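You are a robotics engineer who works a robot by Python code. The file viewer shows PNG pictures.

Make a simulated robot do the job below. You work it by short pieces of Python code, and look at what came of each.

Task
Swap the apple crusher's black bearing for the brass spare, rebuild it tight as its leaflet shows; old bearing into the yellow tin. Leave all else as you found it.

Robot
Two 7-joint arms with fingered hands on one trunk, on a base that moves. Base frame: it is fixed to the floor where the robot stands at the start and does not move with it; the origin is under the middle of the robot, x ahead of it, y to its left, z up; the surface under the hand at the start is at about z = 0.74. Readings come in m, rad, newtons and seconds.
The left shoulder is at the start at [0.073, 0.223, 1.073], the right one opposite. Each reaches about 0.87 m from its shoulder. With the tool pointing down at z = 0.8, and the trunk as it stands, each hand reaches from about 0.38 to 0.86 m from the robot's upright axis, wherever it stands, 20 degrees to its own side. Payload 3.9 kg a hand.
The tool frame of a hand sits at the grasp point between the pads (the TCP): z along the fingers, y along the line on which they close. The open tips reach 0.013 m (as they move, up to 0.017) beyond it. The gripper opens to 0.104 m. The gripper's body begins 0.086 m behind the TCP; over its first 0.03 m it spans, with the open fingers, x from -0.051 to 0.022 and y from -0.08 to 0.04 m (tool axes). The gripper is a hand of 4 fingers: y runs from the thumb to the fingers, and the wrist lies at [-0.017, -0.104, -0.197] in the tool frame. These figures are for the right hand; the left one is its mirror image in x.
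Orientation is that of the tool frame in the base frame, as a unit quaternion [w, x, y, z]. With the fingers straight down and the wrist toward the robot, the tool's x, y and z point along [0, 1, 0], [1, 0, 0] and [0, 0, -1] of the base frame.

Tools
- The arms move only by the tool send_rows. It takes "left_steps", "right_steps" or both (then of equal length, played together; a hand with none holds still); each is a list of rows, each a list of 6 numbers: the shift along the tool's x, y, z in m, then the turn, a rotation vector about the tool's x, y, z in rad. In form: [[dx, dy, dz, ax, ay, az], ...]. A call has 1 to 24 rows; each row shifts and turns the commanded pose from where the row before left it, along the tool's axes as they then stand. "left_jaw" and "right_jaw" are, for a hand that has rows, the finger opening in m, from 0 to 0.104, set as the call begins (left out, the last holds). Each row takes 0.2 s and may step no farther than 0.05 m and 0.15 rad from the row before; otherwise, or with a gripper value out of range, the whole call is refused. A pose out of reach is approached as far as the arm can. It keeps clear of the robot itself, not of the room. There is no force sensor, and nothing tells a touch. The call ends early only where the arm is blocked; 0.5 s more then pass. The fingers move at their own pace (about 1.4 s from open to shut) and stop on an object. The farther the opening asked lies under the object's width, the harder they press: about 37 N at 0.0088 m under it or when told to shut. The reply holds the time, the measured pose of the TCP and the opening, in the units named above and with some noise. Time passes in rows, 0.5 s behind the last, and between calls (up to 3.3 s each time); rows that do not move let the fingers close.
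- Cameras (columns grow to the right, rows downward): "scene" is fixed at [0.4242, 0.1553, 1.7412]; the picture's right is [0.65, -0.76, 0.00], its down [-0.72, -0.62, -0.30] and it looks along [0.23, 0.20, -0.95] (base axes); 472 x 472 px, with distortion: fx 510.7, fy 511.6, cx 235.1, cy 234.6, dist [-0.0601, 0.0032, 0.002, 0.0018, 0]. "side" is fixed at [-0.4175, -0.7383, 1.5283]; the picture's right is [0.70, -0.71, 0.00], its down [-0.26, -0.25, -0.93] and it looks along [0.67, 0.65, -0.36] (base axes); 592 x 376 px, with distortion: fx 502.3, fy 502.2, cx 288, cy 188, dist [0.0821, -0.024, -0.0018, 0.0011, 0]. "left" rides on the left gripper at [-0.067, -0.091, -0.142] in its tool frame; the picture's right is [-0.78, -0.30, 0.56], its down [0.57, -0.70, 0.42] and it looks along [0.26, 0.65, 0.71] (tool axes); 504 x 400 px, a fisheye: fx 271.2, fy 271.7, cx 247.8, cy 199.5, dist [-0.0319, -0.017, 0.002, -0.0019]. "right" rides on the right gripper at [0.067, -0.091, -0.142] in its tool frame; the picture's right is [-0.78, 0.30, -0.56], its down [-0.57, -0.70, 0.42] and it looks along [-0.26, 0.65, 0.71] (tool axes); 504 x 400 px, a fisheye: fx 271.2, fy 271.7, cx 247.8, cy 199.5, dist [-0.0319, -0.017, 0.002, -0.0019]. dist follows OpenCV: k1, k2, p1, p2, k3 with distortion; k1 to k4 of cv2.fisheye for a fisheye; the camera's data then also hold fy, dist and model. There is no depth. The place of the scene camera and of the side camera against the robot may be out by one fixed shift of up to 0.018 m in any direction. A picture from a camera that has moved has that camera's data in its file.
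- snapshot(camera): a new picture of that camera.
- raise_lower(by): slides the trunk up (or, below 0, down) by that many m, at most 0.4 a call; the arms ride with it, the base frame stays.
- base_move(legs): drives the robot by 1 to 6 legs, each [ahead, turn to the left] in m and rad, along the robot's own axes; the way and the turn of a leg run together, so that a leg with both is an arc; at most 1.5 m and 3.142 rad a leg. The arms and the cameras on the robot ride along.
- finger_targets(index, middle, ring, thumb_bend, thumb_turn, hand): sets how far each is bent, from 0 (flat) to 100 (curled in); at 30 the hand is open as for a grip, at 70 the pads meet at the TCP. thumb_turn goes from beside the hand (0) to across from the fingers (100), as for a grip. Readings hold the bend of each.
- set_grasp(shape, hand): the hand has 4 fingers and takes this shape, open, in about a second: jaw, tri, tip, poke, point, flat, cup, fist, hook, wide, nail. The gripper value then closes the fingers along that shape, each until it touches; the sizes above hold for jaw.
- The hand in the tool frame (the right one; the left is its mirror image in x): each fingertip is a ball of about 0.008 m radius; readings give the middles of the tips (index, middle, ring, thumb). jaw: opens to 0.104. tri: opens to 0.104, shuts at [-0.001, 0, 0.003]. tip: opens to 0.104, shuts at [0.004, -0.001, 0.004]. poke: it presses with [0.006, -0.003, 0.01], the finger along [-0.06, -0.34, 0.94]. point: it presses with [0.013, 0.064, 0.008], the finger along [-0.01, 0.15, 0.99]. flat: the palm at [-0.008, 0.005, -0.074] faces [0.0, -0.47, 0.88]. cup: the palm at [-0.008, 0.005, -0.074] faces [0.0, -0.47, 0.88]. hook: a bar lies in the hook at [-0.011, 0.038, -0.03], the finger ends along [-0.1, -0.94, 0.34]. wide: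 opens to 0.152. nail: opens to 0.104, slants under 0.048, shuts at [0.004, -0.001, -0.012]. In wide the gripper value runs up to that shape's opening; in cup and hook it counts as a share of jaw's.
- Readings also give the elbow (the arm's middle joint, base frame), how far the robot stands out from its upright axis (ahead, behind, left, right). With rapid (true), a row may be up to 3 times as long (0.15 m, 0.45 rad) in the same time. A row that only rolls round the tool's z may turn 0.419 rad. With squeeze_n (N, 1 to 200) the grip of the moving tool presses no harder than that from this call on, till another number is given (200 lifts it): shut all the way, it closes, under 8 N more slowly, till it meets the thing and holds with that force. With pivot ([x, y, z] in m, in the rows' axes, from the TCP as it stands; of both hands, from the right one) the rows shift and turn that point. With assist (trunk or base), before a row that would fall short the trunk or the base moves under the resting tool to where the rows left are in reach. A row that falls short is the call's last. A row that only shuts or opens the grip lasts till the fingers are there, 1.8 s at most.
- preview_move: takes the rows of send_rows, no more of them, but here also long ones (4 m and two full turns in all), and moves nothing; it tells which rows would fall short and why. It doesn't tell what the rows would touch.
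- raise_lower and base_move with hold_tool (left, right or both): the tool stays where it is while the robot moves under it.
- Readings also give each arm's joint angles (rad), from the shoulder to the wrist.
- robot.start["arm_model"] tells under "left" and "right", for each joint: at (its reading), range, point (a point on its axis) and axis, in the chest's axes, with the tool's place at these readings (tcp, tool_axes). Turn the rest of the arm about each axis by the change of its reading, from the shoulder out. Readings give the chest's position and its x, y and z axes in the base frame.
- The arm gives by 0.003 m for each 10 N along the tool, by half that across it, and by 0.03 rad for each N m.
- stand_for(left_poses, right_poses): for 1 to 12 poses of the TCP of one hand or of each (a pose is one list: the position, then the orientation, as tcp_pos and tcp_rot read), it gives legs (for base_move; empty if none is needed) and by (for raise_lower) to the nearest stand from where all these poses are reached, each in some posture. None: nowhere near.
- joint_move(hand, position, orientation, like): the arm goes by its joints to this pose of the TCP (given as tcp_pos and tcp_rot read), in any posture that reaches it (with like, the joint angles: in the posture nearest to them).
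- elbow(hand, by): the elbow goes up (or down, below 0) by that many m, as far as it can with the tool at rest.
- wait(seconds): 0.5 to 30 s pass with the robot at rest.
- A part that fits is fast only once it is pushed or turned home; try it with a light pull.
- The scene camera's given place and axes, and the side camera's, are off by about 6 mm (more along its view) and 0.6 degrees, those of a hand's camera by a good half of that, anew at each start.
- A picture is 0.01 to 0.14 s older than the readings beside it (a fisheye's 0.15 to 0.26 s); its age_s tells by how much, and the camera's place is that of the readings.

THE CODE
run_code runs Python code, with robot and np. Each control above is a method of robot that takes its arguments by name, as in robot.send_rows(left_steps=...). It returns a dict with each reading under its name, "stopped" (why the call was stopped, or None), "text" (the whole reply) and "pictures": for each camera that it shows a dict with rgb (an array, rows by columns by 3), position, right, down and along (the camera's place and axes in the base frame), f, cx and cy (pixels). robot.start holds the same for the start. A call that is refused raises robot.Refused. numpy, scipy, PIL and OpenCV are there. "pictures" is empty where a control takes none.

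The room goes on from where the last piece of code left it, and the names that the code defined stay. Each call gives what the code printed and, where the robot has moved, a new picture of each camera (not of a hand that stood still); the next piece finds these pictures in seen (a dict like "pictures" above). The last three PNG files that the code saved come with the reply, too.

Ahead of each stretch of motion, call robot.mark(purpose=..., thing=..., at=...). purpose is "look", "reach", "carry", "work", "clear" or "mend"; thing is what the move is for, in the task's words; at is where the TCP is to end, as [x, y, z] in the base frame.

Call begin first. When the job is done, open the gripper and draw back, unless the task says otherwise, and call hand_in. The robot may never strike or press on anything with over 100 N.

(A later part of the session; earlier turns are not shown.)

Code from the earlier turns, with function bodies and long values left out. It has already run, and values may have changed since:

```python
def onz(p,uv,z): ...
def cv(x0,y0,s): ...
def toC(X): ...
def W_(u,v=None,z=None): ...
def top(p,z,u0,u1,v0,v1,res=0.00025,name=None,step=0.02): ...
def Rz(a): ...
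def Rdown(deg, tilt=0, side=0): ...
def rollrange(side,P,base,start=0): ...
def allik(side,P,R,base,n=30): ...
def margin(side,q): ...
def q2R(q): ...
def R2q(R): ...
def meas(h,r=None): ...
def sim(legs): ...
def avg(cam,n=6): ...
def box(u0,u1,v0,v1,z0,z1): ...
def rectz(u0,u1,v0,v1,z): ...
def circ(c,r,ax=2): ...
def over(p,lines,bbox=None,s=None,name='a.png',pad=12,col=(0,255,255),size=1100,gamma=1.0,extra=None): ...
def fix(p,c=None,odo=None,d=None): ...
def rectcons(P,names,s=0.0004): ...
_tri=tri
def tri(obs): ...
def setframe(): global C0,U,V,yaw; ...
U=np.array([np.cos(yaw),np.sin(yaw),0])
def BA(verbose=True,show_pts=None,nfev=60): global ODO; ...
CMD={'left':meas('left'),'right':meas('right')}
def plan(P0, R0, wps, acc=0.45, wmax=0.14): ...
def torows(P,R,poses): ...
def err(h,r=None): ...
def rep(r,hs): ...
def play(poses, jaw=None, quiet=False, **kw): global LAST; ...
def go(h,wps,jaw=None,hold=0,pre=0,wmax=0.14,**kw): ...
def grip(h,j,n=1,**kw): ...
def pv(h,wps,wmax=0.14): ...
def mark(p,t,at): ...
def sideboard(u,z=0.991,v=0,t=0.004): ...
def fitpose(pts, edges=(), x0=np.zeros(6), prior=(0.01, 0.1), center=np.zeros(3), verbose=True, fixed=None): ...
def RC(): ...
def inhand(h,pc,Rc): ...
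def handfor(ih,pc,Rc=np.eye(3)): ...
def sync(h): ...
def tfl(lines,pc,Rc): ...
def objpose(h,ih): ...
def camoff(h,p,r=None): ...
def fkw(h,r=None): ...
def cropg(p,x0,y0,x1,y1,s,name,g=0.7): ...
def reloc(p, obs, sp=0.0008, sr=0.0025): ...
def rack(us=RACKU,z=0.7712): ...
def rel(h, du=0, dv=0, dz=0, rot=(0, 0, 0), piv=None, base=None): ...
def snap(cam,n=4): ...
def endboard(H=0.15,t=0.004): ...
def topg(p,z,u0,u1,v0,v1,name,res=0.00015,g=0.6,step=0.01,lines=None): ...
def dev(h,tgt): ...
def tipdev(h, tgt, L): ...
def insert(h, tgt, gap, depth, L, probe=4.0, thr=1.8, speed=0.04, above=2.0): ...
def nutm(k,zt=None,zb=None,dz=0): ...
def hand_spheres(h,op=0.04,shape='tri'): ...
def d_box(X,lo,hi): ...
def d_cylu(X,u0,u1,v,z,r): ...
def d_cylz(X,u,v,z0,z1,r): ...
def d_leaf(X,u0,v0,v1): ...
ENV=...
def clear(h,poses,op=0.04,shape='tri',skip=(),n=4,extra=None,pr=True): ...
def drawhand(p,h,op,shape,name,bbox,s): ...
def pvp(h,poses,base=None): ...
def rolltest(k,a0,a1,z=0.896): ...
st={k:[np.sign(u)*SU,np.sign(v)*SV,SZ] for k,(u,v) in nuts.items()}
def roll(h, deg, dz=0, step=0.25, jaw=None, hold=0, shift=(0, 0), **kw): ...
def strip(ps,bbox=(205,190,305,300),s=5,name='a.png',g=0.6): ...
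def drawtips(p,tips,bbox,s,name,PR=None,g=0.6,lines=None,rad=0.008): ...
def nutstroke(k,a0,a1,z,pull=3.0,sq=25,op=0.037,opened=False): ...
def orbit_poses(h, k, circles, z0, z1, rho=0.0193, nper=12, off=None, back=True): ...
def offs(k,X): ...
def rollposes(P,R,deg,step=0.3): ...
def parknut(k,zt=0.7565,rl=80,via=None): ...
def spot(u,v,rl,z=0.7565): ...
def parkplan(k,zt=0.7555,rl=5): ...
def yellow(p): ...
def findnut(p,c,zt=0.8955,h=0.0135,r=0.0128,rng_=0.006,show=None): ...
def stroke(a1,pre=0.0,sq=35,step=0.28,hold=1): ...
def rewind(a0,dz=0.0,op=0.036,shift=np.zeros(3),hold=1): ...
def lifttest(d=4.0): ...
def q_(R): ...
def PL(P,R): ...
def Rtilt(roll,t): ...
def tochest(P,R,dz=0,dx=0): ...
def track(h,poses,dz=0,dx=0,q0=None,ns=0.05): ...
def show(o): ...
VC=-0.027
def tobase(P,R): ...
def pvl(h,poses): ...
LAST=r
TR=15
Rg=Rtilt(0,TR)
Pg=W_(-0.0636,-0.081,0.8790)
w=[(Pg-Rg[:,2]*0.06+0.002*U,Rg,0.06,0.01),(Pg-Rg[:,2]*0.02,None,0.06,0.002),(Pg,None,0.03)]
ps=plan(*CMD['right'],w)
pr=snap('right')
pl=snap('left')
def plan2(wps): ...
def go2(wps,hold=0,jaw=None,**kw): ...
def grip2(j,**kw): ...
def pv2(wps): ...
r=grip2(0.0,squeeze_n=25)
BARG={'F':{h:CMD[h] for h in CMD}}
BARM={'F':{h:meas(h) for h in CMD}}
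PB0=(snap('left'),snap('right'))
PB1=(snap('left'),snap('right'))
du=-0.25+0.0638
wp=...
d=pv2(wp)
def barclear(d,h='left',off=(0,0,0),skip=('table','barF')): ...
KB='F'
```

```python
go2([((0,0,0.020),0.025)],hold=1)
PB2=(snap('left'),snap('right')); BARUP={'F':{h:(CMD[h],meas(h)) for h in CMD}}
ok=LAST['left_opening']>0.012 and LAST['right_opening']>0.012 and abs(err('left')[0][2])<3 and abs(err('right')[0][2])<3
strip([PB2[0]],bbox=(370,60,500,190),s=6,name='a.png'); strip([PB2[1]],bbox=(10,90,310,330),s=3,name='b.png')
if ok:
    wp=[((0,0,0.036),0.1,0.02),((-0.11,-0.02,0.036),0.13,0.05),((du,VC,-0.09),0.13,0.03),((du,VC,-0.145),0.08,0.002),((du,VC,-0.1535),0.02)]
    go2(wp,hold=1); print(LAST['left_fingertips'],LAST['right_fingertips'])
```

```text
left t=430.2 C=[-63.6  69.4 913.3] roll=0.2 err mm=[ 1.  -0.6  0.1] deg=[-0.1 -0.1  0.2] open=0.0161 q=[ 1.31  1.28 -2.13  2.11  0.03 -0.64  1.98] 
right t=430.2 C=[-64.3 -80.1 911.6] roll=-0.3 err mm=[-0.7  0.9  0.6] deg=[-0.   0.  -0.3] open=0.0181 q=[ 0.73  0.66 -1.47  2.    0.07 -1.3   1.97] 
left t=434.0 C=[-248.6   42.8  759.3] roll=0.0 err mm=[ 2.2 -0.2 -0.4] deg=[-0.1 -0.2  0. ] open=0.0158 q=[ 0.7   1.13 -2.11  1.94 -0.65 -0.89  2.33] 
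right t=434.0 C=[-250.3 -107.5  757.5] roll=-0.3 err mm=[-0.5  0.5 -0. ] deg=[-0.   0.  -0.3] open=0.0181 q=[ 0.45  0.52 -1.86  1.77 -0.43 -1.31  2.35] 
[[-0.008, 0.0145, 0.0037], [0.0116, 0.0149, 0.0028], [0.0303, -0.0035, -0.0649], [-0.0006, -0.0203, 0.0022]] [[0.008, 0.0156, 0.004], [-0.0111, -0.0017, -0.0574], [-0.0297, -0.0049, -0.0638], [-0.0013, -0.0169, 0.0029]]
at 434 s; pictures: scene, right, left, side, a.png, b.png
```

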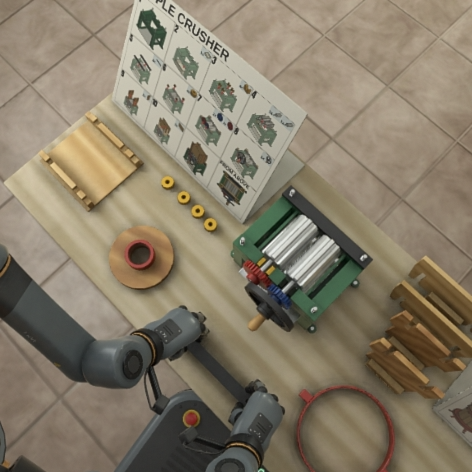

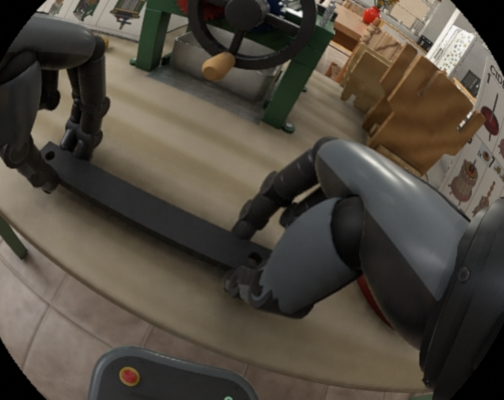

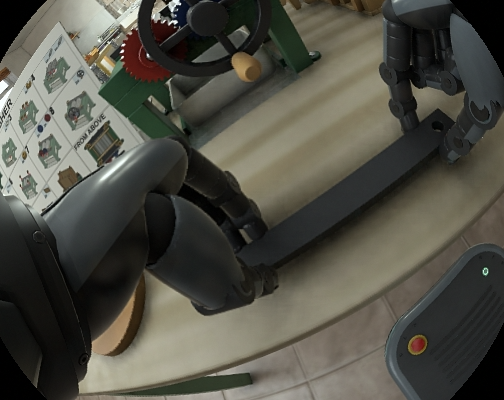

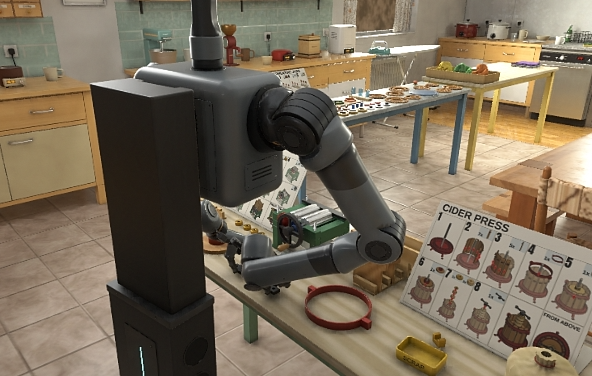

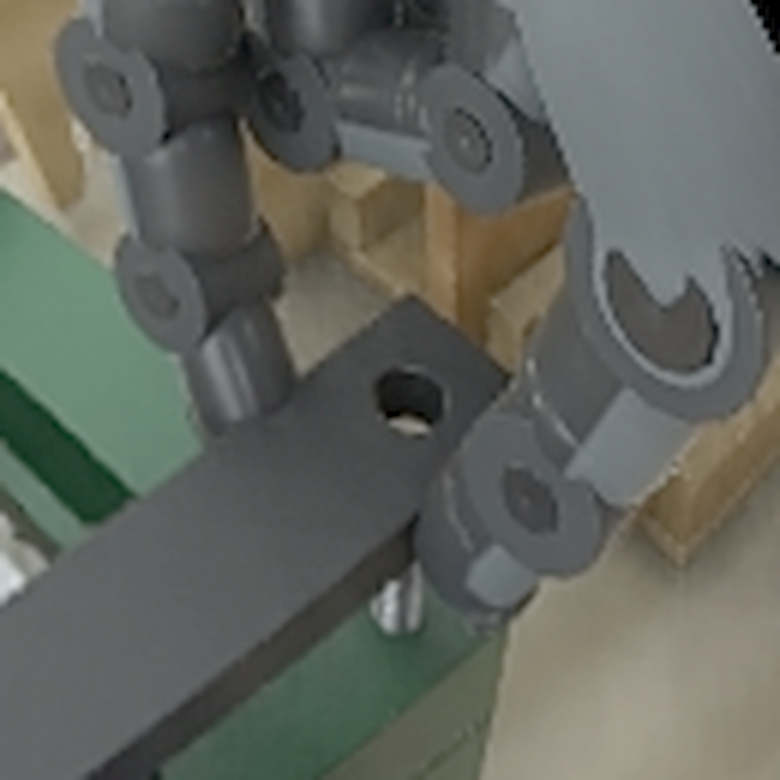

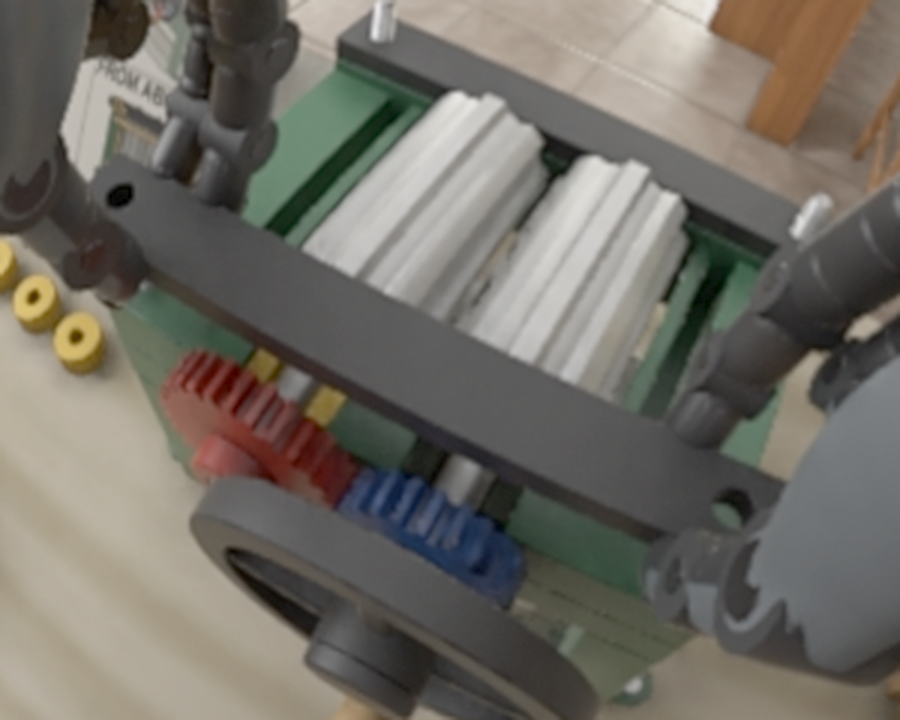

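```python
go2([((0,0,-0.0015),0.01)])
BARP={'F':{h:CMD[h] for h in CMD}}
pa=(snap('left'),snap('right'))
mark('clear','front bar',CMD['left'][0])
grip2(0.037)
pb=(snap('left'),snap('right')); S6=snap('scene',8)
strip([pa[0],pb[0]],bbox=(370,60,500,190),s=6,name='a.png'); strip([pa[1],pb[1]],bbox=(10,90,140,220),s=6,name='b.png')
top(S6,0.87,-0.18,0.10,-0.12,0.12,res=0.0003,name='c.png',step=0.02)
```

```text
left t=434.7 C=[-248.6   43.   757.1] roll=0.0 err mm=[ 2.2 -0.  -1.1] deg=[-0.1 -0.1  0. ] open=0.0158 q=[ 0.7   1.12 -2.11  1.94 -0.65 -0.89  2.33] 
right t=434.7 C=[-249.4 -108.   755.3] roll=-0.4 err mm=[ 0.4 -0.  -0.7] deg=[-0.   0.  -0.4] open=0.0181 q=[ 0.44  0.52 -1.86  1.76 -0.43 -1.31  2.35] 
left t=436.4 C=[-249.9   43.9  758.2] roll=0.0 err mm=[ 0.9  0.9 -0. ] deg=[-0.1 -0.1  0. ] open=0.0373 q=[ 0.7   1.12 -2.11  1.94 -0.65 -0.89  2.33] 
right t=436.4 C=[-248.9 -108.5  757.4] roll=0.0 err mm=[ 0.9 -0.5  1.4] deg=[ 0.1 -0.   0. ] open=0.0374 q=[ 0.45  0.52 -1.86  1.76 -0.43 -1.31  2.35]
at 436 s; pictures: scene, right, left, side, a.png, b.png, c.png
```

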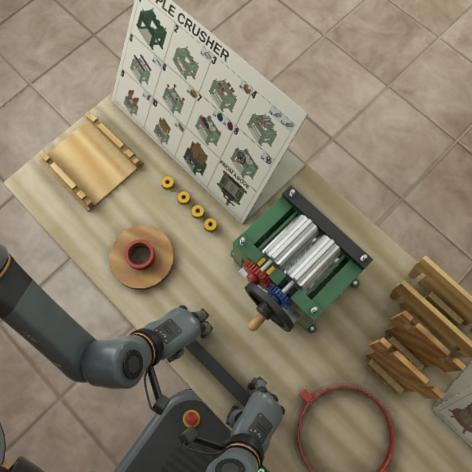

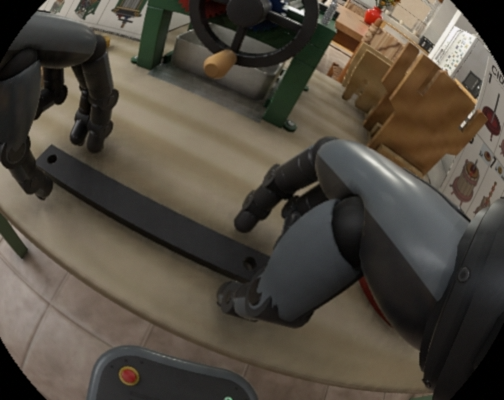

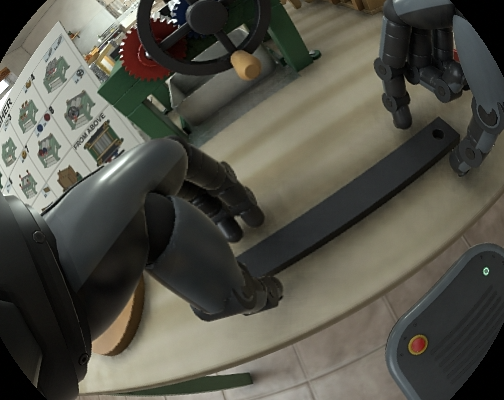

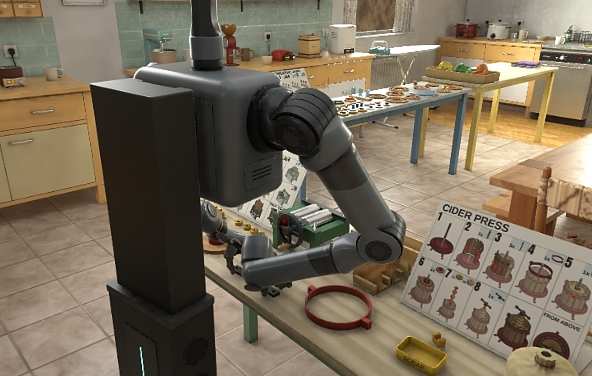

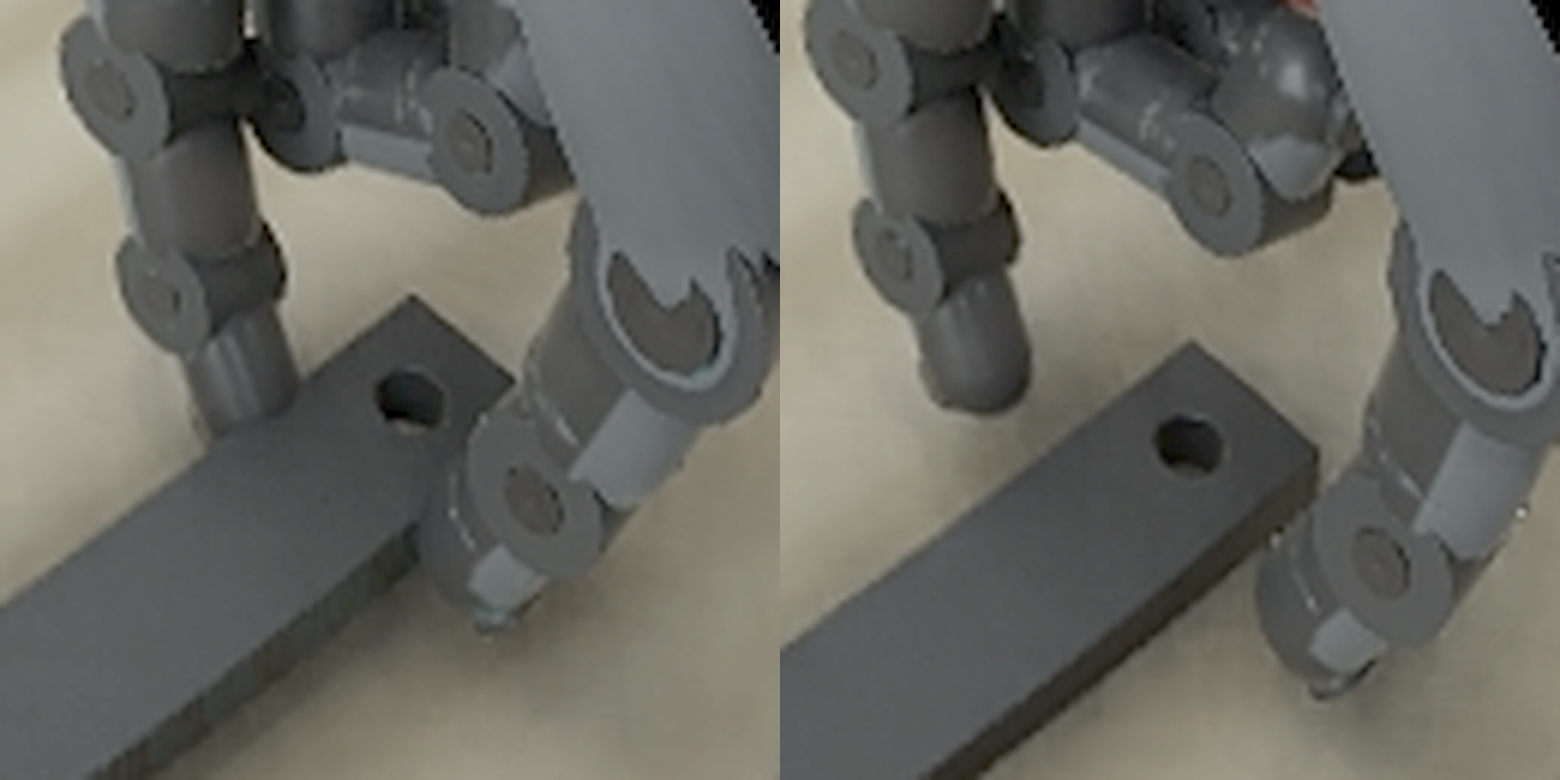

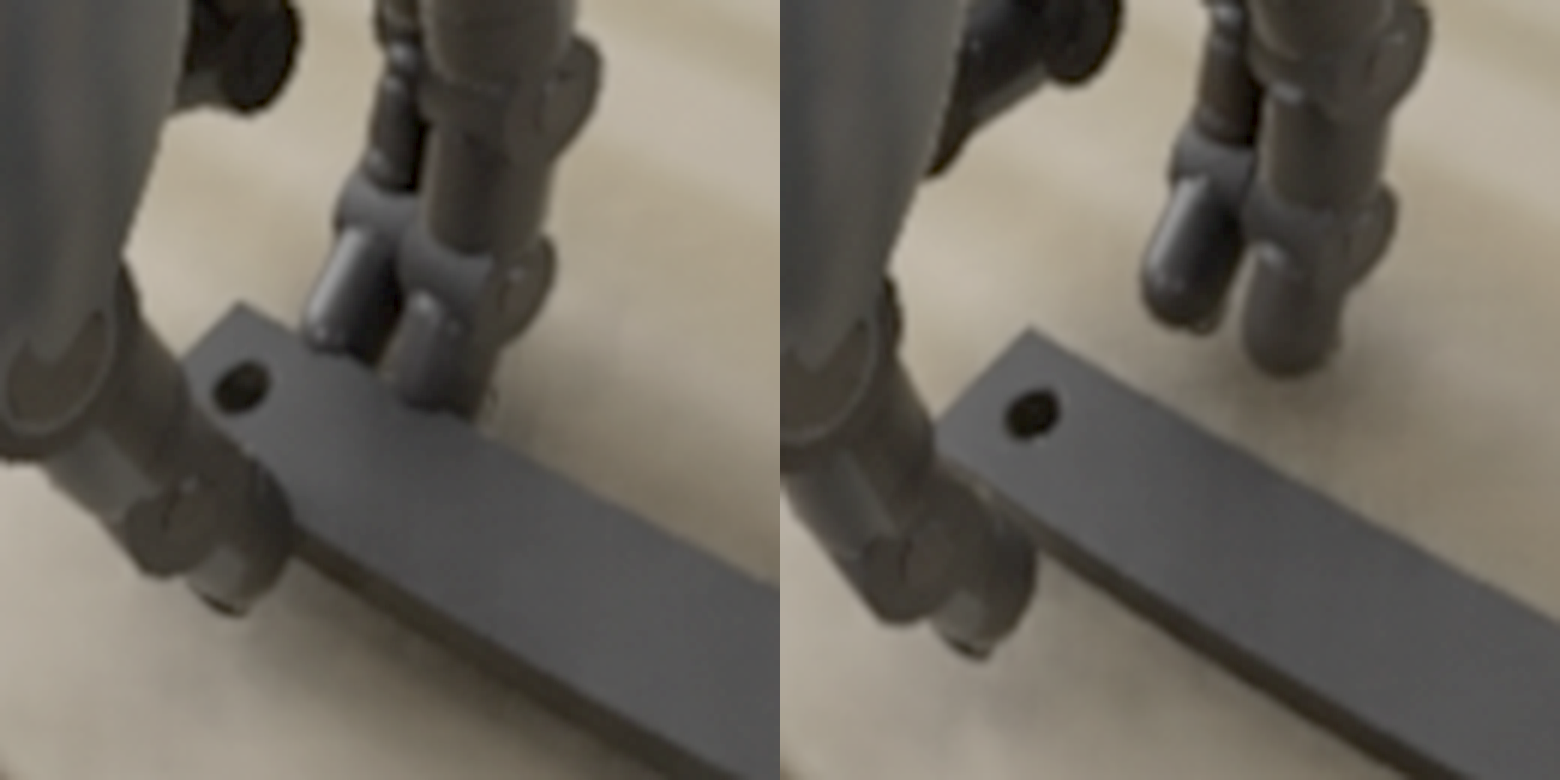

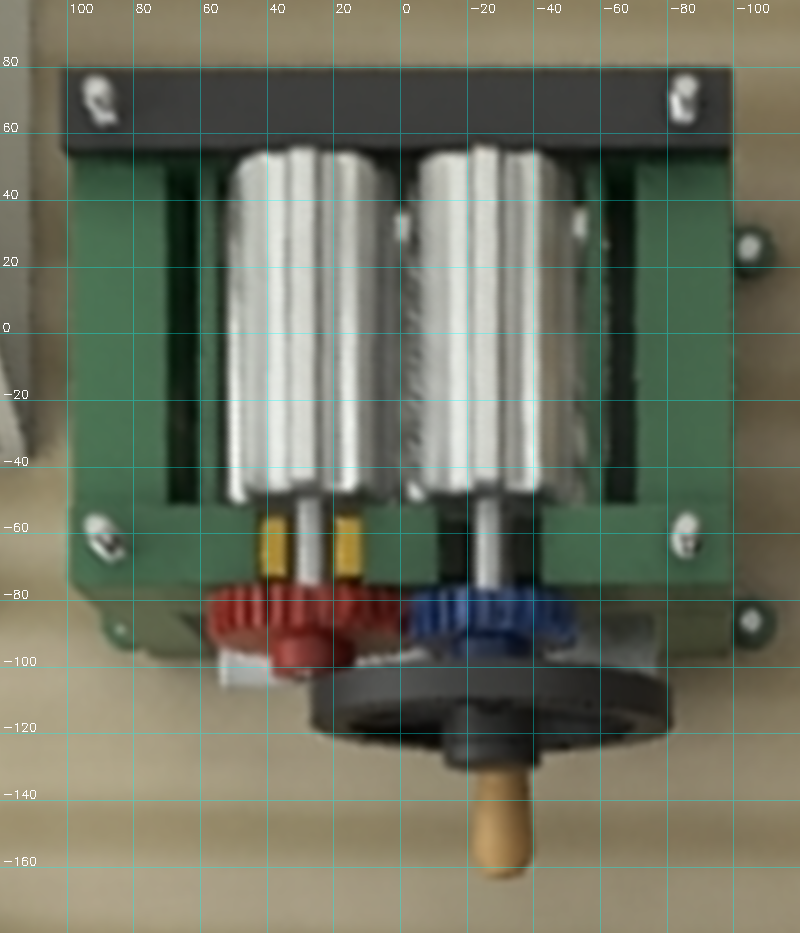

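```python
def darkc(p,uv0,r=5,bright=False):
    im=p['rgb'].astype(float).mean(2); x,y=uv0
    for it in range(3):
        yy,xx=np.mgrid[int(round(y))-r-2:int(round(y))+r+3,int(round(x))-r-2:int(round(x))+r+3]; d=np.hypot(xx-x,yy-y); a=im[yy,xx]
        bg=np.median(a[(d>r)&(d<=r+2)]); w=np.clip(np.abs(bg-a)/bg-0.15,0,0.35)*(d<=r+0.5); x,y=(w*xx).sum()/w.sum(),(w*yy).sum()/w.sum()
    return np.array([x,y])
a=darkc(pb[0],(438,134),7); b=darkc(pb[1],(250,263),8); c_=darkc(pb[1],(52,159),5); print(a,b,c_)
X=_tri([(fix(pb[0]),a),(fix(pb[1]),b)]); print(X); X=X[0] if isinstance(X,tuple) else X; print(toC(X))
for z in (0.756,0.758): print(z,toC(onz(fix(pb[0]),a,z)),toC(onz(fix(pb[1]),b,z)),toC(onz(fix(pb[1]),c_,z)))
a=darkc(PB2[0],(438,127),7); b=darkc(PB2[1],(254,259),8); c_=darkc(PB2[1],(50,155),5)
X=_tri([(fix(PB2[0]),a),(fix(PB2[1]),b)]); X=X[0] if isinstance(X,tuple) else X; print(toC(X))
m=cropg(PB2[1],70,180,220,300,7,'a.png',0.55)
m=cropg(PB2[0],290,170,440,300,7,'b.png',0.55)
m=cropg(snap('side',10),265,190,365,280,10,'c.png',0.7)
```

```text
[437.5619 133.6281] [250.1361 261.9663] [ 51.5952 158.7214]
(array([0.4162, 0.1232, 0.7446]), array([-0.8668, -0.9299, -0.4311,  1.1233]))
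[-0.2451 -0.1161  0.7446]
0.756 [-0.2528 -0.1087  0.756 ] [-0.2505 -0.1139  0.756 ] [-0.2538  0.0539  0.756 ]
0.758 [-0.2539 -0.1074  0.758 ] [-0.2516 -0.1135  0.758 ] [-0.2548  0.0521  0.758 ]
[-0.0628 -0.0867  0.9129]
at 436 s; pictures: a.png, b.png, c.png
```

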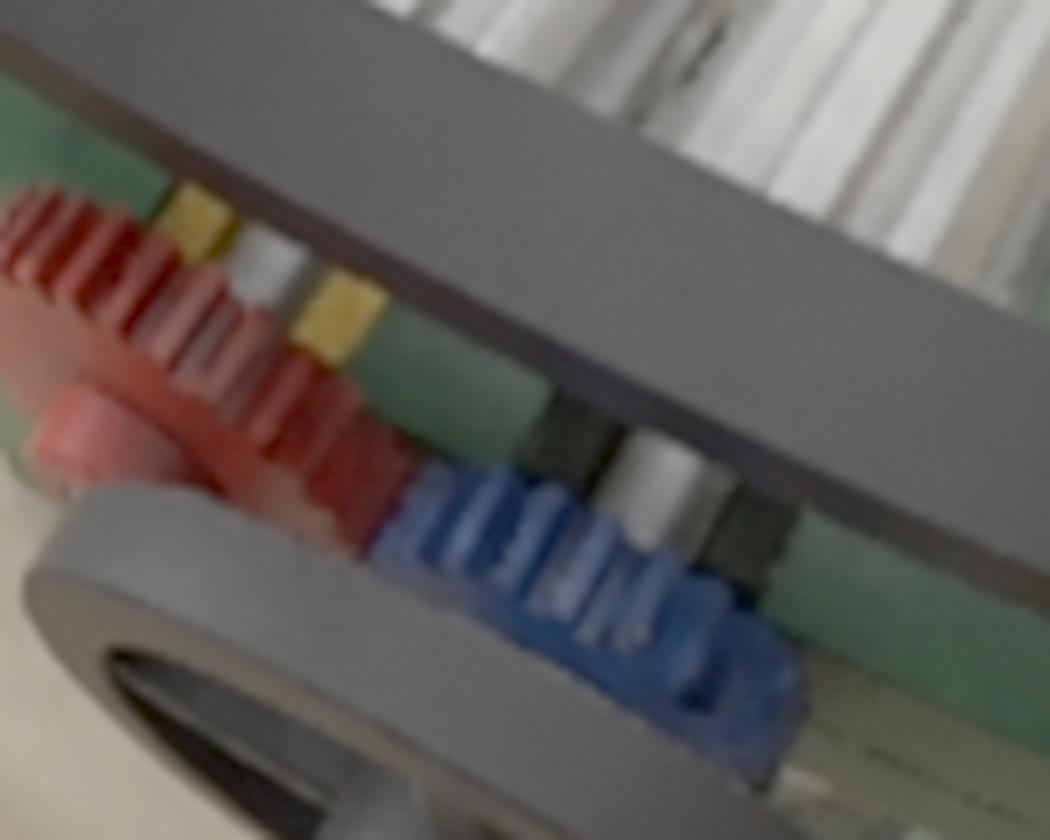

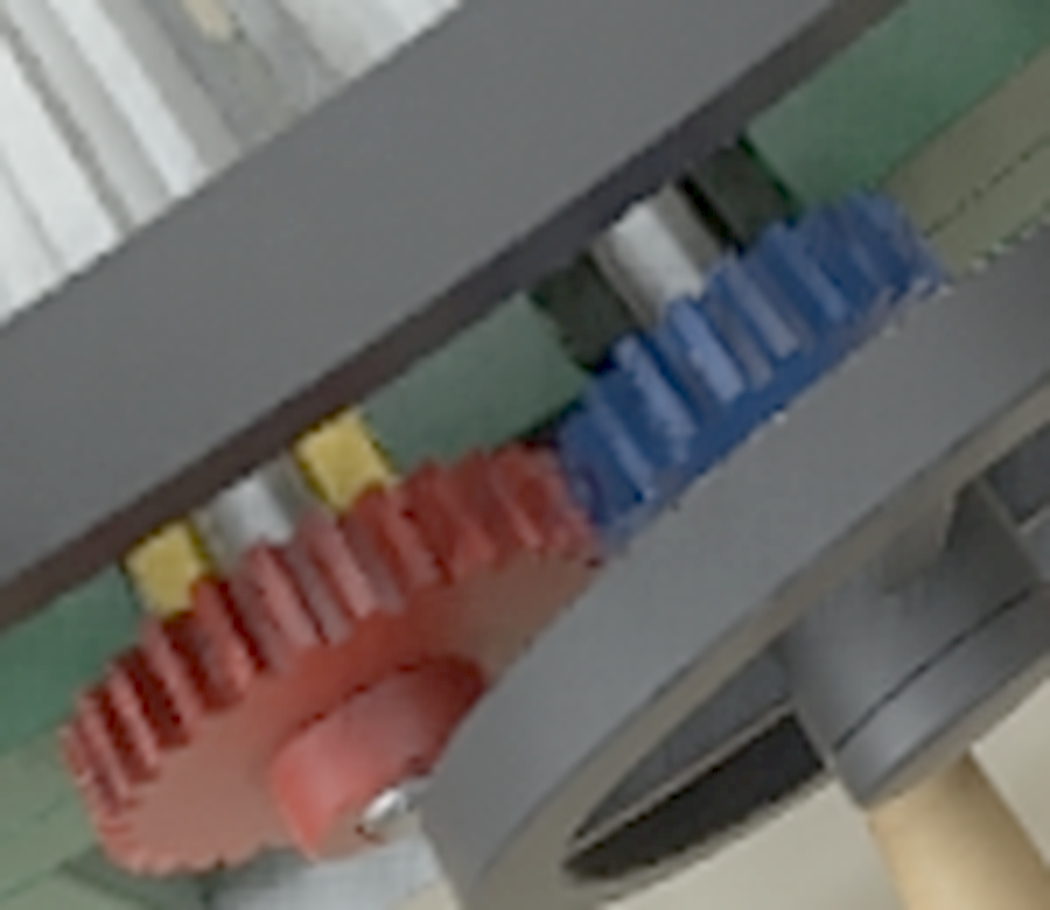

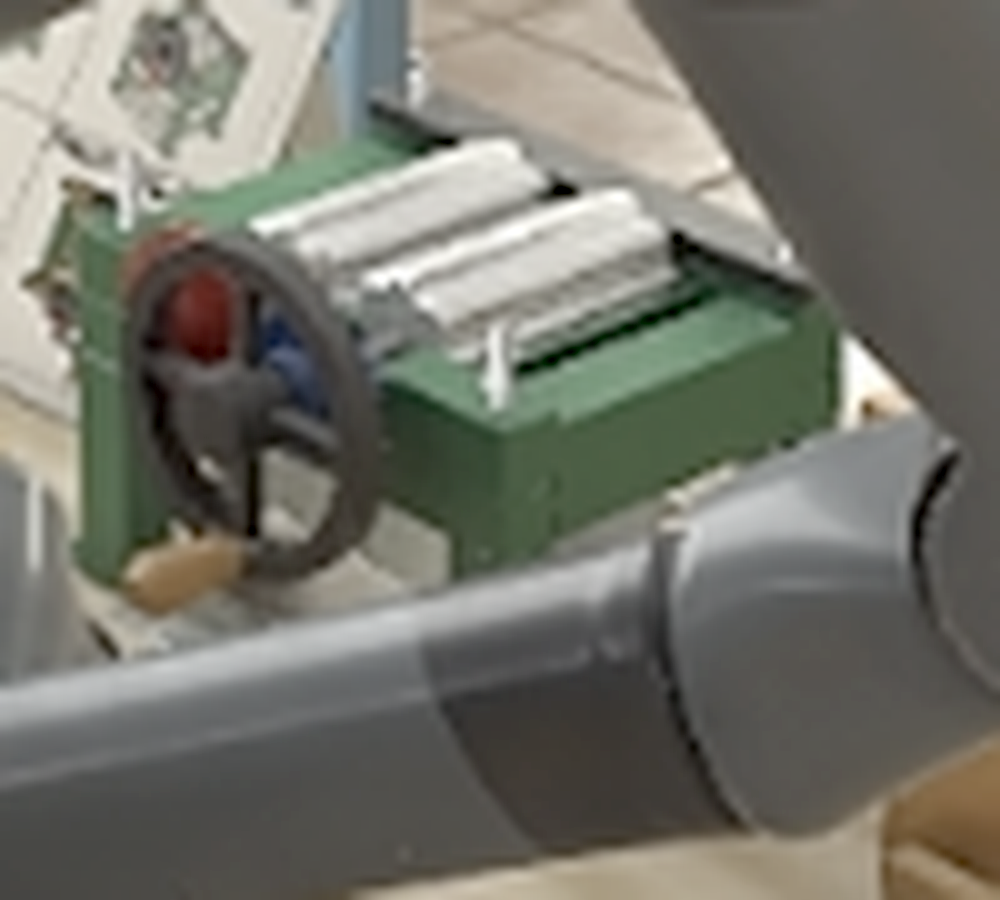

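```python
def to2(key,off):
    # offset (C axes) from the present commanded left pose to the grip pose of the front bar plus off
    return toC(BARG[key]['left'][0])+np.array(off)-toC(CMD['left'][0])
wp=[((0,0,0.04),0.1,0.02),(to2('F',(-0.15,VC*0.7,0.02)),0.2,0.04),(to2('F',(-0.09,VC*0.3,0.075)),0.2,0.04),(to2('F',(0.1276,0,0.06)),0.2,0.025),(to2('F',(0.1276,0,0.02)),0.08)]
d=pv2(wp)
for h in d: clear(h,d[h][1:],0.037,skip=['table','barF'])
mark('reach','back bar',BARG['F']['left'][0]+0.1276*U)
go2(wp,hold=1)
pl,pr=snap('left'),snap('right')
L=box(0.0753,0.0523,-0.098,0.098,0.870,0.882)+sum([circ([st[k][0],st[k][1],0.897],0.003) for k in ('BL','BR')],[])
over(pl,L,name='a.png',gamma=0.6,pad=30); over(pr,L,name='b.png',gamma=0.6,pad=30)
```

```text
15 rows: every row is in reach
left 
clear: barB 12mm(row 13, z4) | leaf 19mm(row 13, z-55) | rollL 20mm(row 13, z3) | frame 25mm(row 13, z3)
clear: barB 10mm(row 13, z4) | frame 23mm(row 13, z4) | rollR 27mm(row 13, z3) | wheel 35mm(row 5, z4)
left t=439.9 C=[ 64.7  70.1 900.1] roll=0.0 err mm=[ 1.7  0.1 -1.1] deg=[-0.1 -0.1  0. ] open=0.0373 q=[ 1.31  1.   -1.98  1.69  0.41 -0.49  1.72] 
right t=439.9 C=[ 62.7 -81.3 899.5] roll=0.1 err mm=[-1.3 -0.3  0.5] deg=[0.2 0.  0.1] open=0.0374 q=[ 0.85  0.61 -1.38  1.64  0.27 -1.03  1.8 ] 
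a.png left cv(200,97,3)
b.png right cv(9,120,3)
at 440 s; pictures: scene, right, left, side, a.png, b.png
```

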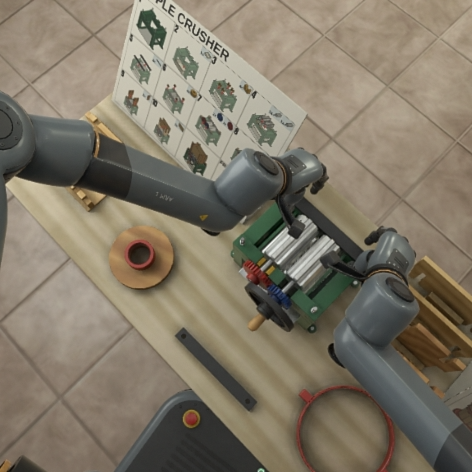

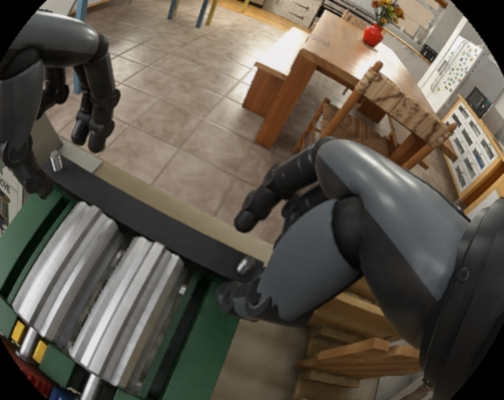

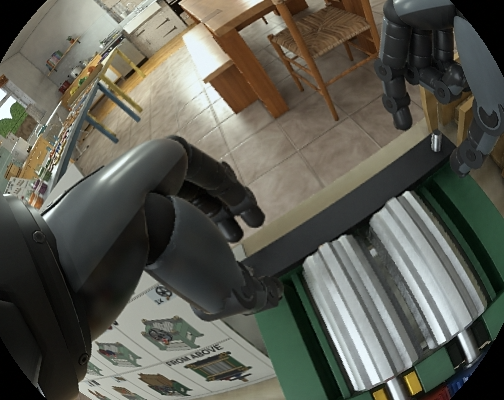

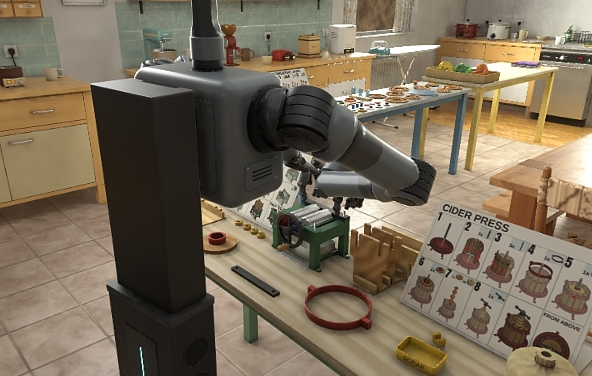

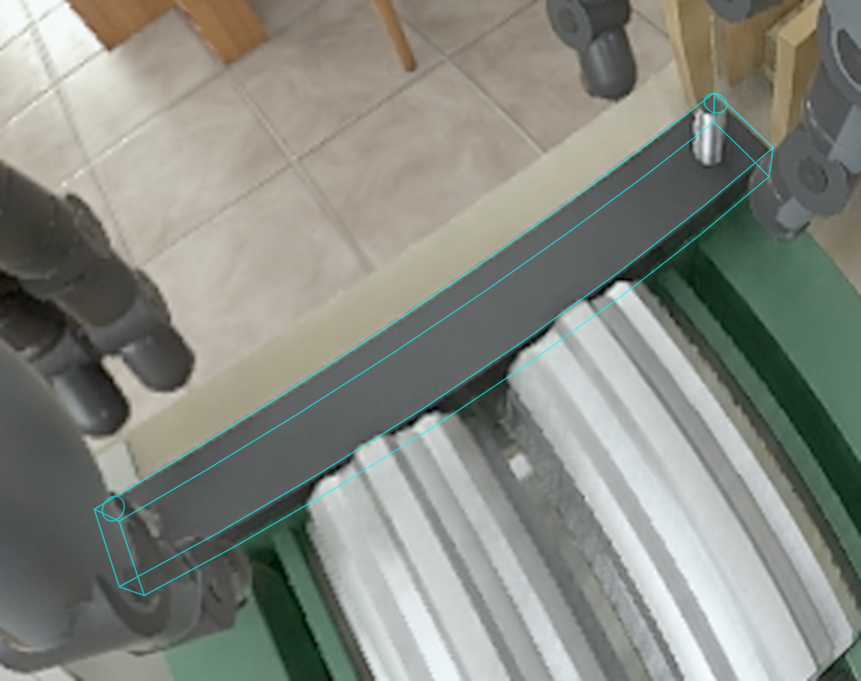

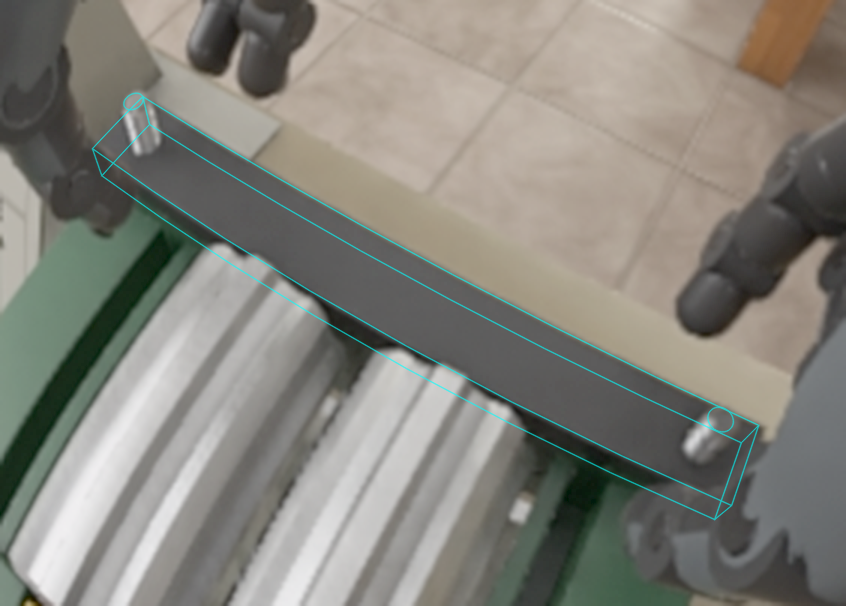

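```python
go2([((0,0,-0.020),0.04)],quiet=True)
r=grip2(0.0,squeeze_n=25); print(r['left_fingertips'],r['right_fingertips'])
BARG['B']={h:CMD[h] for h in CMD}; BARM['B']={h:meas(h) for h in CMD}
PC0=(snap('left'),snap('right'))
mark('carry','back bar',W_(-0.195,0.043,0.757))
go2([((0,0,0.010),0.018)])
if abs(err('left')[0][2])<3.5 and abs(err('right')[0][2])<3.5:
    go2([((0,0,0.022),0.025)],hold=1)
PC2=(snap('left'),snap('right')); BARUP['B']={h:(CMD[h],meas(h)) for h in CMD}
strip([PC0[0],PC2[0]],bbox=(370,60,500,190),s=6,name='a.png'); strip([PC0[1],PC2[1]],bbox=(10,90,140,220),s=6,name='b.png')
```

```text
left t=442.5 C=[ 63.6  69.  880.2] roll=0.0 err mm=[ 0.6 -1.  -1. ] deg=[-0.1 -0.1  0. ] open=0.0202 q=[ 1.25  0.97 -1.95  1.63  0.36 -0.48  1.74] 
right t=442.5 C=[ 62.9 -79.6 879.9] roll=-0.1 err mm=[-1.1  1.4  0.9] deg=[ 0.  -0.1 -0.1] open=0.0194 q=[ 0.82  0.58 -1.38  1.58  0.23 -1.    1.81] 
[[-0.0074, 0.0161, 0.0033], [0.0111, 0.0157, 0.0026], [0.0306, -0.0072, -0.0575], [0.0002, -0.0182, 0.0021]] [[0.0081, 0.0158, 0.0038], [-0.0106, -0.004, -0.049], [-0.0297, -0.0069, -0.057], [-0.0005, -0.0174, 0.0014]]
left t=443.5 C=[ 64.6  69.9 889.8] roll=-0.2 err mm=[ 1.6 -0.1 -1.4] deg=[-0.1 -0.1 -0.2] open=0.0186 q=[ 1.29  0.99 -1.98  1.66  0.37 -0.48  1.76] 
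right t=443.5 C=[ 63.9 -81.2 889.1] roll=-0.2 err mm=[-0.1 -0.2  0.1] deg=[ 0.1 -0.  -0.2] open=0.0177 q=[ 0.83  0.6  -1.37  1.61  0.25 -1.02  1.8 ] 
left t=445.0 C=[ 64.4  69.6 911.5] roll=0.0 err mm=[ 1.4 -0.4 -1.7] deg=[-0.1 -0.1  0. ] open=0.0185 q=[ 1.34  1.02 -2.    1.72  0.43 -0.5   1.72] 
right t=445.0 C=[ 63.5 -81.9 911.2] roll=-0.2 err mm=[-0.5 -0.9  0.2] deg=[ 0.1 -0.  -0.2] open=0.0177 q=[ 0.85  0.62 -1.35  1.67  0.28 -1.06  1.78]
at 445 s; pictures: scene, right, left, side, a.png, b.png
```

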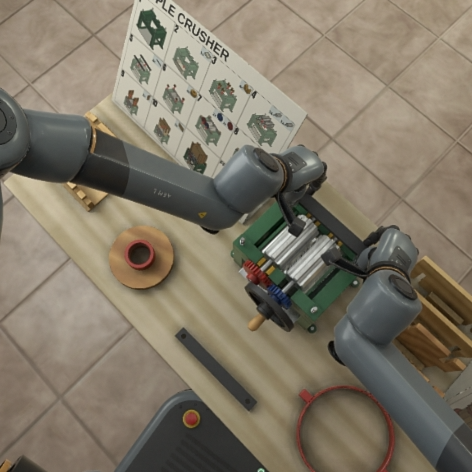

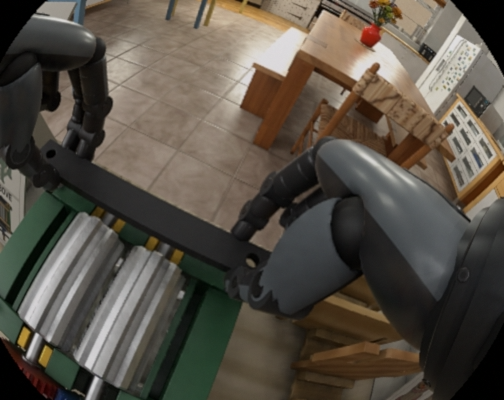

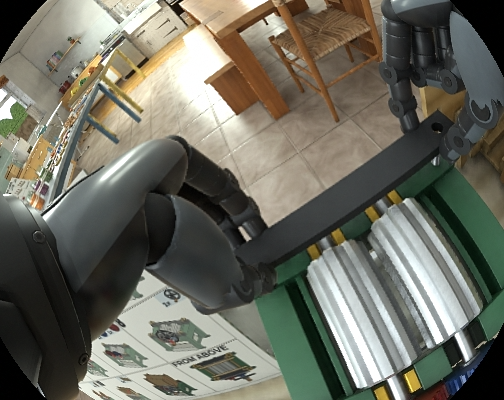

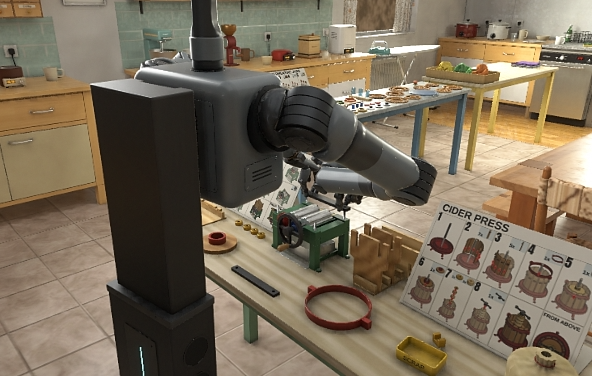

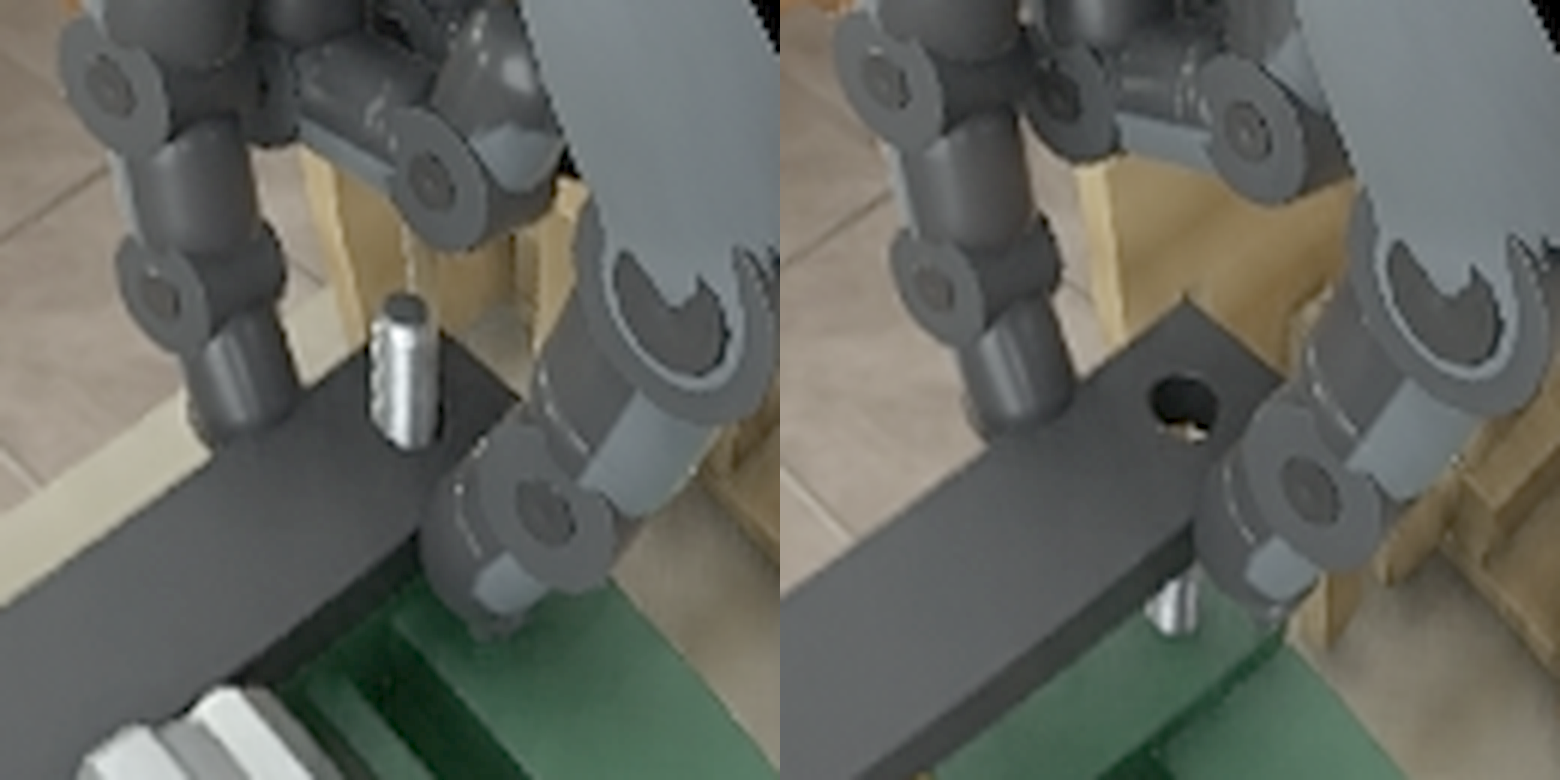

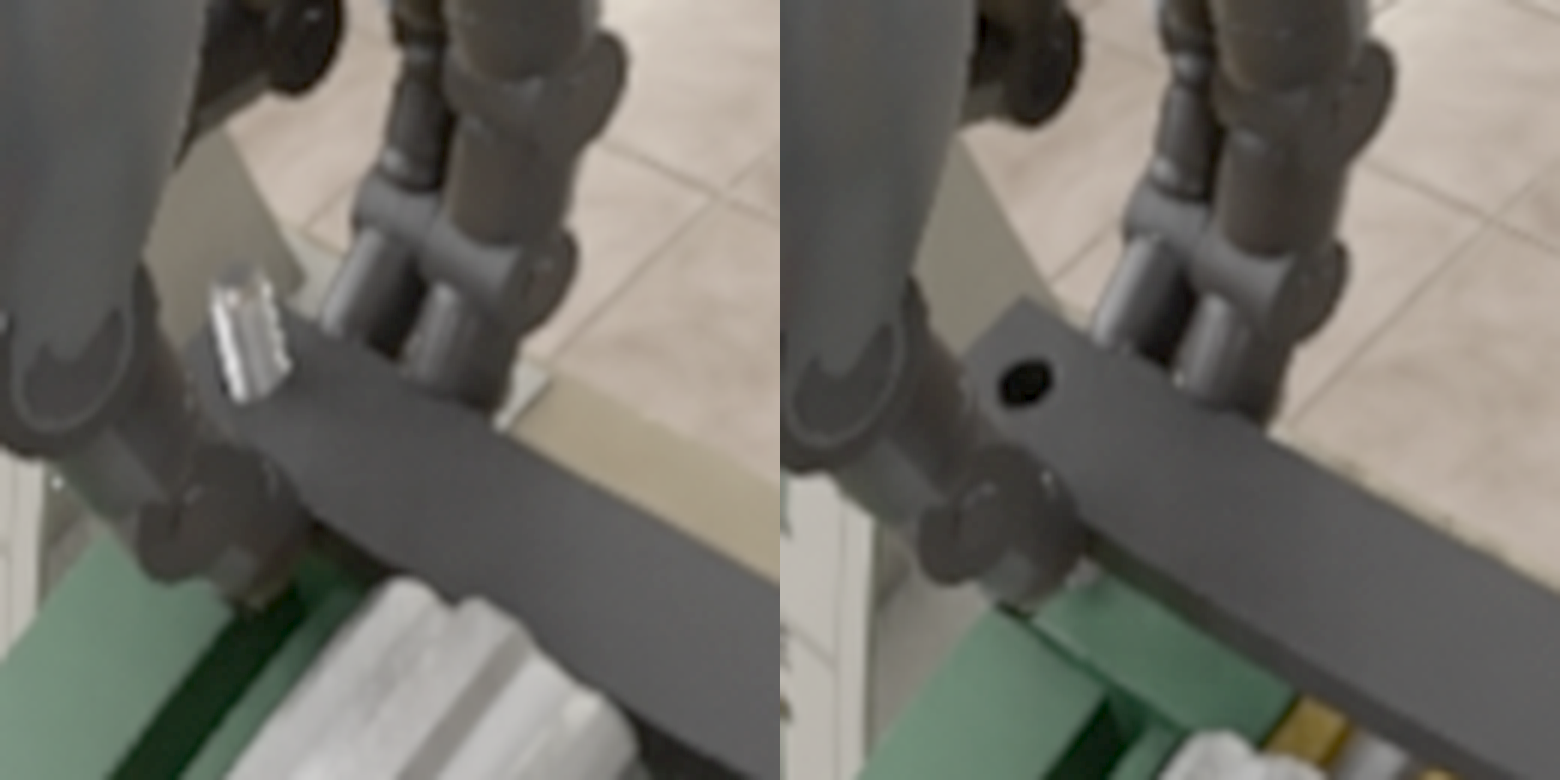

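```python
du=-0.197-0.0638
wp=[((-0.01,0,0.036),0.1,0.02),((-0.225,-0.022,0.036),0.16,0.04),((du-0.004,VC,-0.04),0.13,0.03),((du,VC,-0.147),0.1,0.002),((du,VC,-0.1565),0.02)]
d=pv2(wp)
for h in d: clear(h,d[h][2:],0.022,skip=['table','barF','barB'])
KB='B'; barclear({'left':d['left'][2:]},off=(0.0638,0,0),skip=('table','barF','barB'))
print(ENV['wheel'](np.array([[-0.15,-0.027,0.82],[-0.17,-0.027,0.82]])))
```

```text
20 rows: every row is in reach
left 
clear: wheel 38mm(row 13, z-50) | red 43mm(row 4, z4) | rollL 50mm(row 3, z4) | leaf 67mm(row 0, z-55)
clear: hoop 17mm(row 17, z-35) | wheel 40mm(row 5, z4) | rollR 59mm(row 0, z4) | frame 67mm(row 0, z4)
bar: wheel 19(row 5) | red 41(row 3) | rollL 47(row 0) | rollR 47(row 0) | hoop 47(row 16)
[-0.01   0.008]
at 445 s; pictures: scene, side
```

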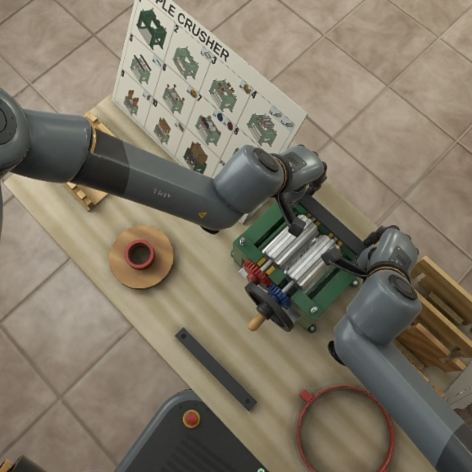

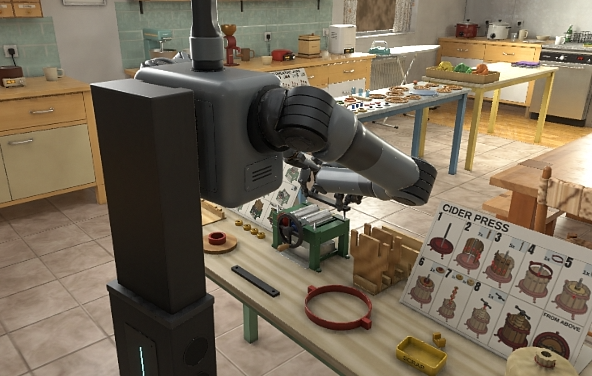

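```python
go2(wp,hold=1)
pa=(snap('left'),snap('right'))
e=[err(h)[0][2] for h in ('left','right')]; print(e)
if max(e)<0.8:
    go2([((0,0,-0.002),0.01)]); 
BARP['B']={h:CMD[h] for h in CMD}
pa2=(snap('left'),snap('right'))
mark('clear','back bar',CMD['left'][0])
grip2(0.037)
pb2=(snap('left'),snap('right'))
strip([pa2[0],pb2[0]],bbox=(370,60,500,190),s=6,name='a.png'); strip([pa2[1],pb2[1]],bbox=(10,90,140,220),s=6,name='b.png')
```

```text
left t=449.3 C=[-197.5   43.6  755.9] roll=-0.2 err mm=[ 0.3  0.6 -0.8] deg=[-0.1 -0.1 -0.2] open=0.0181 q=[ 0.77  1.08 -2.06  1.87 -0.53 -0.81  2.28] 
right t=449.3 C=[-196.9 -107.9  754.5] roll=-0.2 err mm=[-0.1  0.1  0. ] deg=[ 0.1 -0.1 -0.2] open=0.0177 q=[ 0.48  0.55 -1.77  1.73 -0.37 -1.21  2.29] 
[np.float64(-0.8000000000000229), np.float64(1.1102230246251565e-13)]
left t=449.9 C=[-196.5   42.9  753.7] roll=0.0 err mm=[ 1.3 -0.1 -1. ] deg=[-0.1 -0.2  0. ] open=0.0181 q=[ 0.78  1.07 -2.08  1.86 -0.53 -0.81  2.3 ] 
right t=449.9 C=[-197.4 -107.7  753.1] roll=-0.2 err mm=[-0.6  0.3  0.6] deg=[ 0.1 -0.  -0.2] open=0.0177 q=[ 0.47  0.55 -1.77  1.72 -0.37 -1.2   2.3 ] 
left t=451.4 C=[-196.7   43.9  754.9] roll=0.0 err mm=[1.1 0.9 0.2] deg=[-0.1 -0.1  0. ] open=0.0377 q=[ 0.78  1.07 -2.08  1.86 -0.53 -0.81  2.3 ] 
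right t=451.4 C=[-198.2 -107.7  753.2] roll=0.1 err mm=[-1.4  0.3  0.7] deg=[0.2 0.  0.1] open=0.0411 q=[ 0.48  0.55 -1.77  1.72 -0.37 -1.2   2.29]
at 451 s; pictures: scene, right, left, side, a.png, b.png
```

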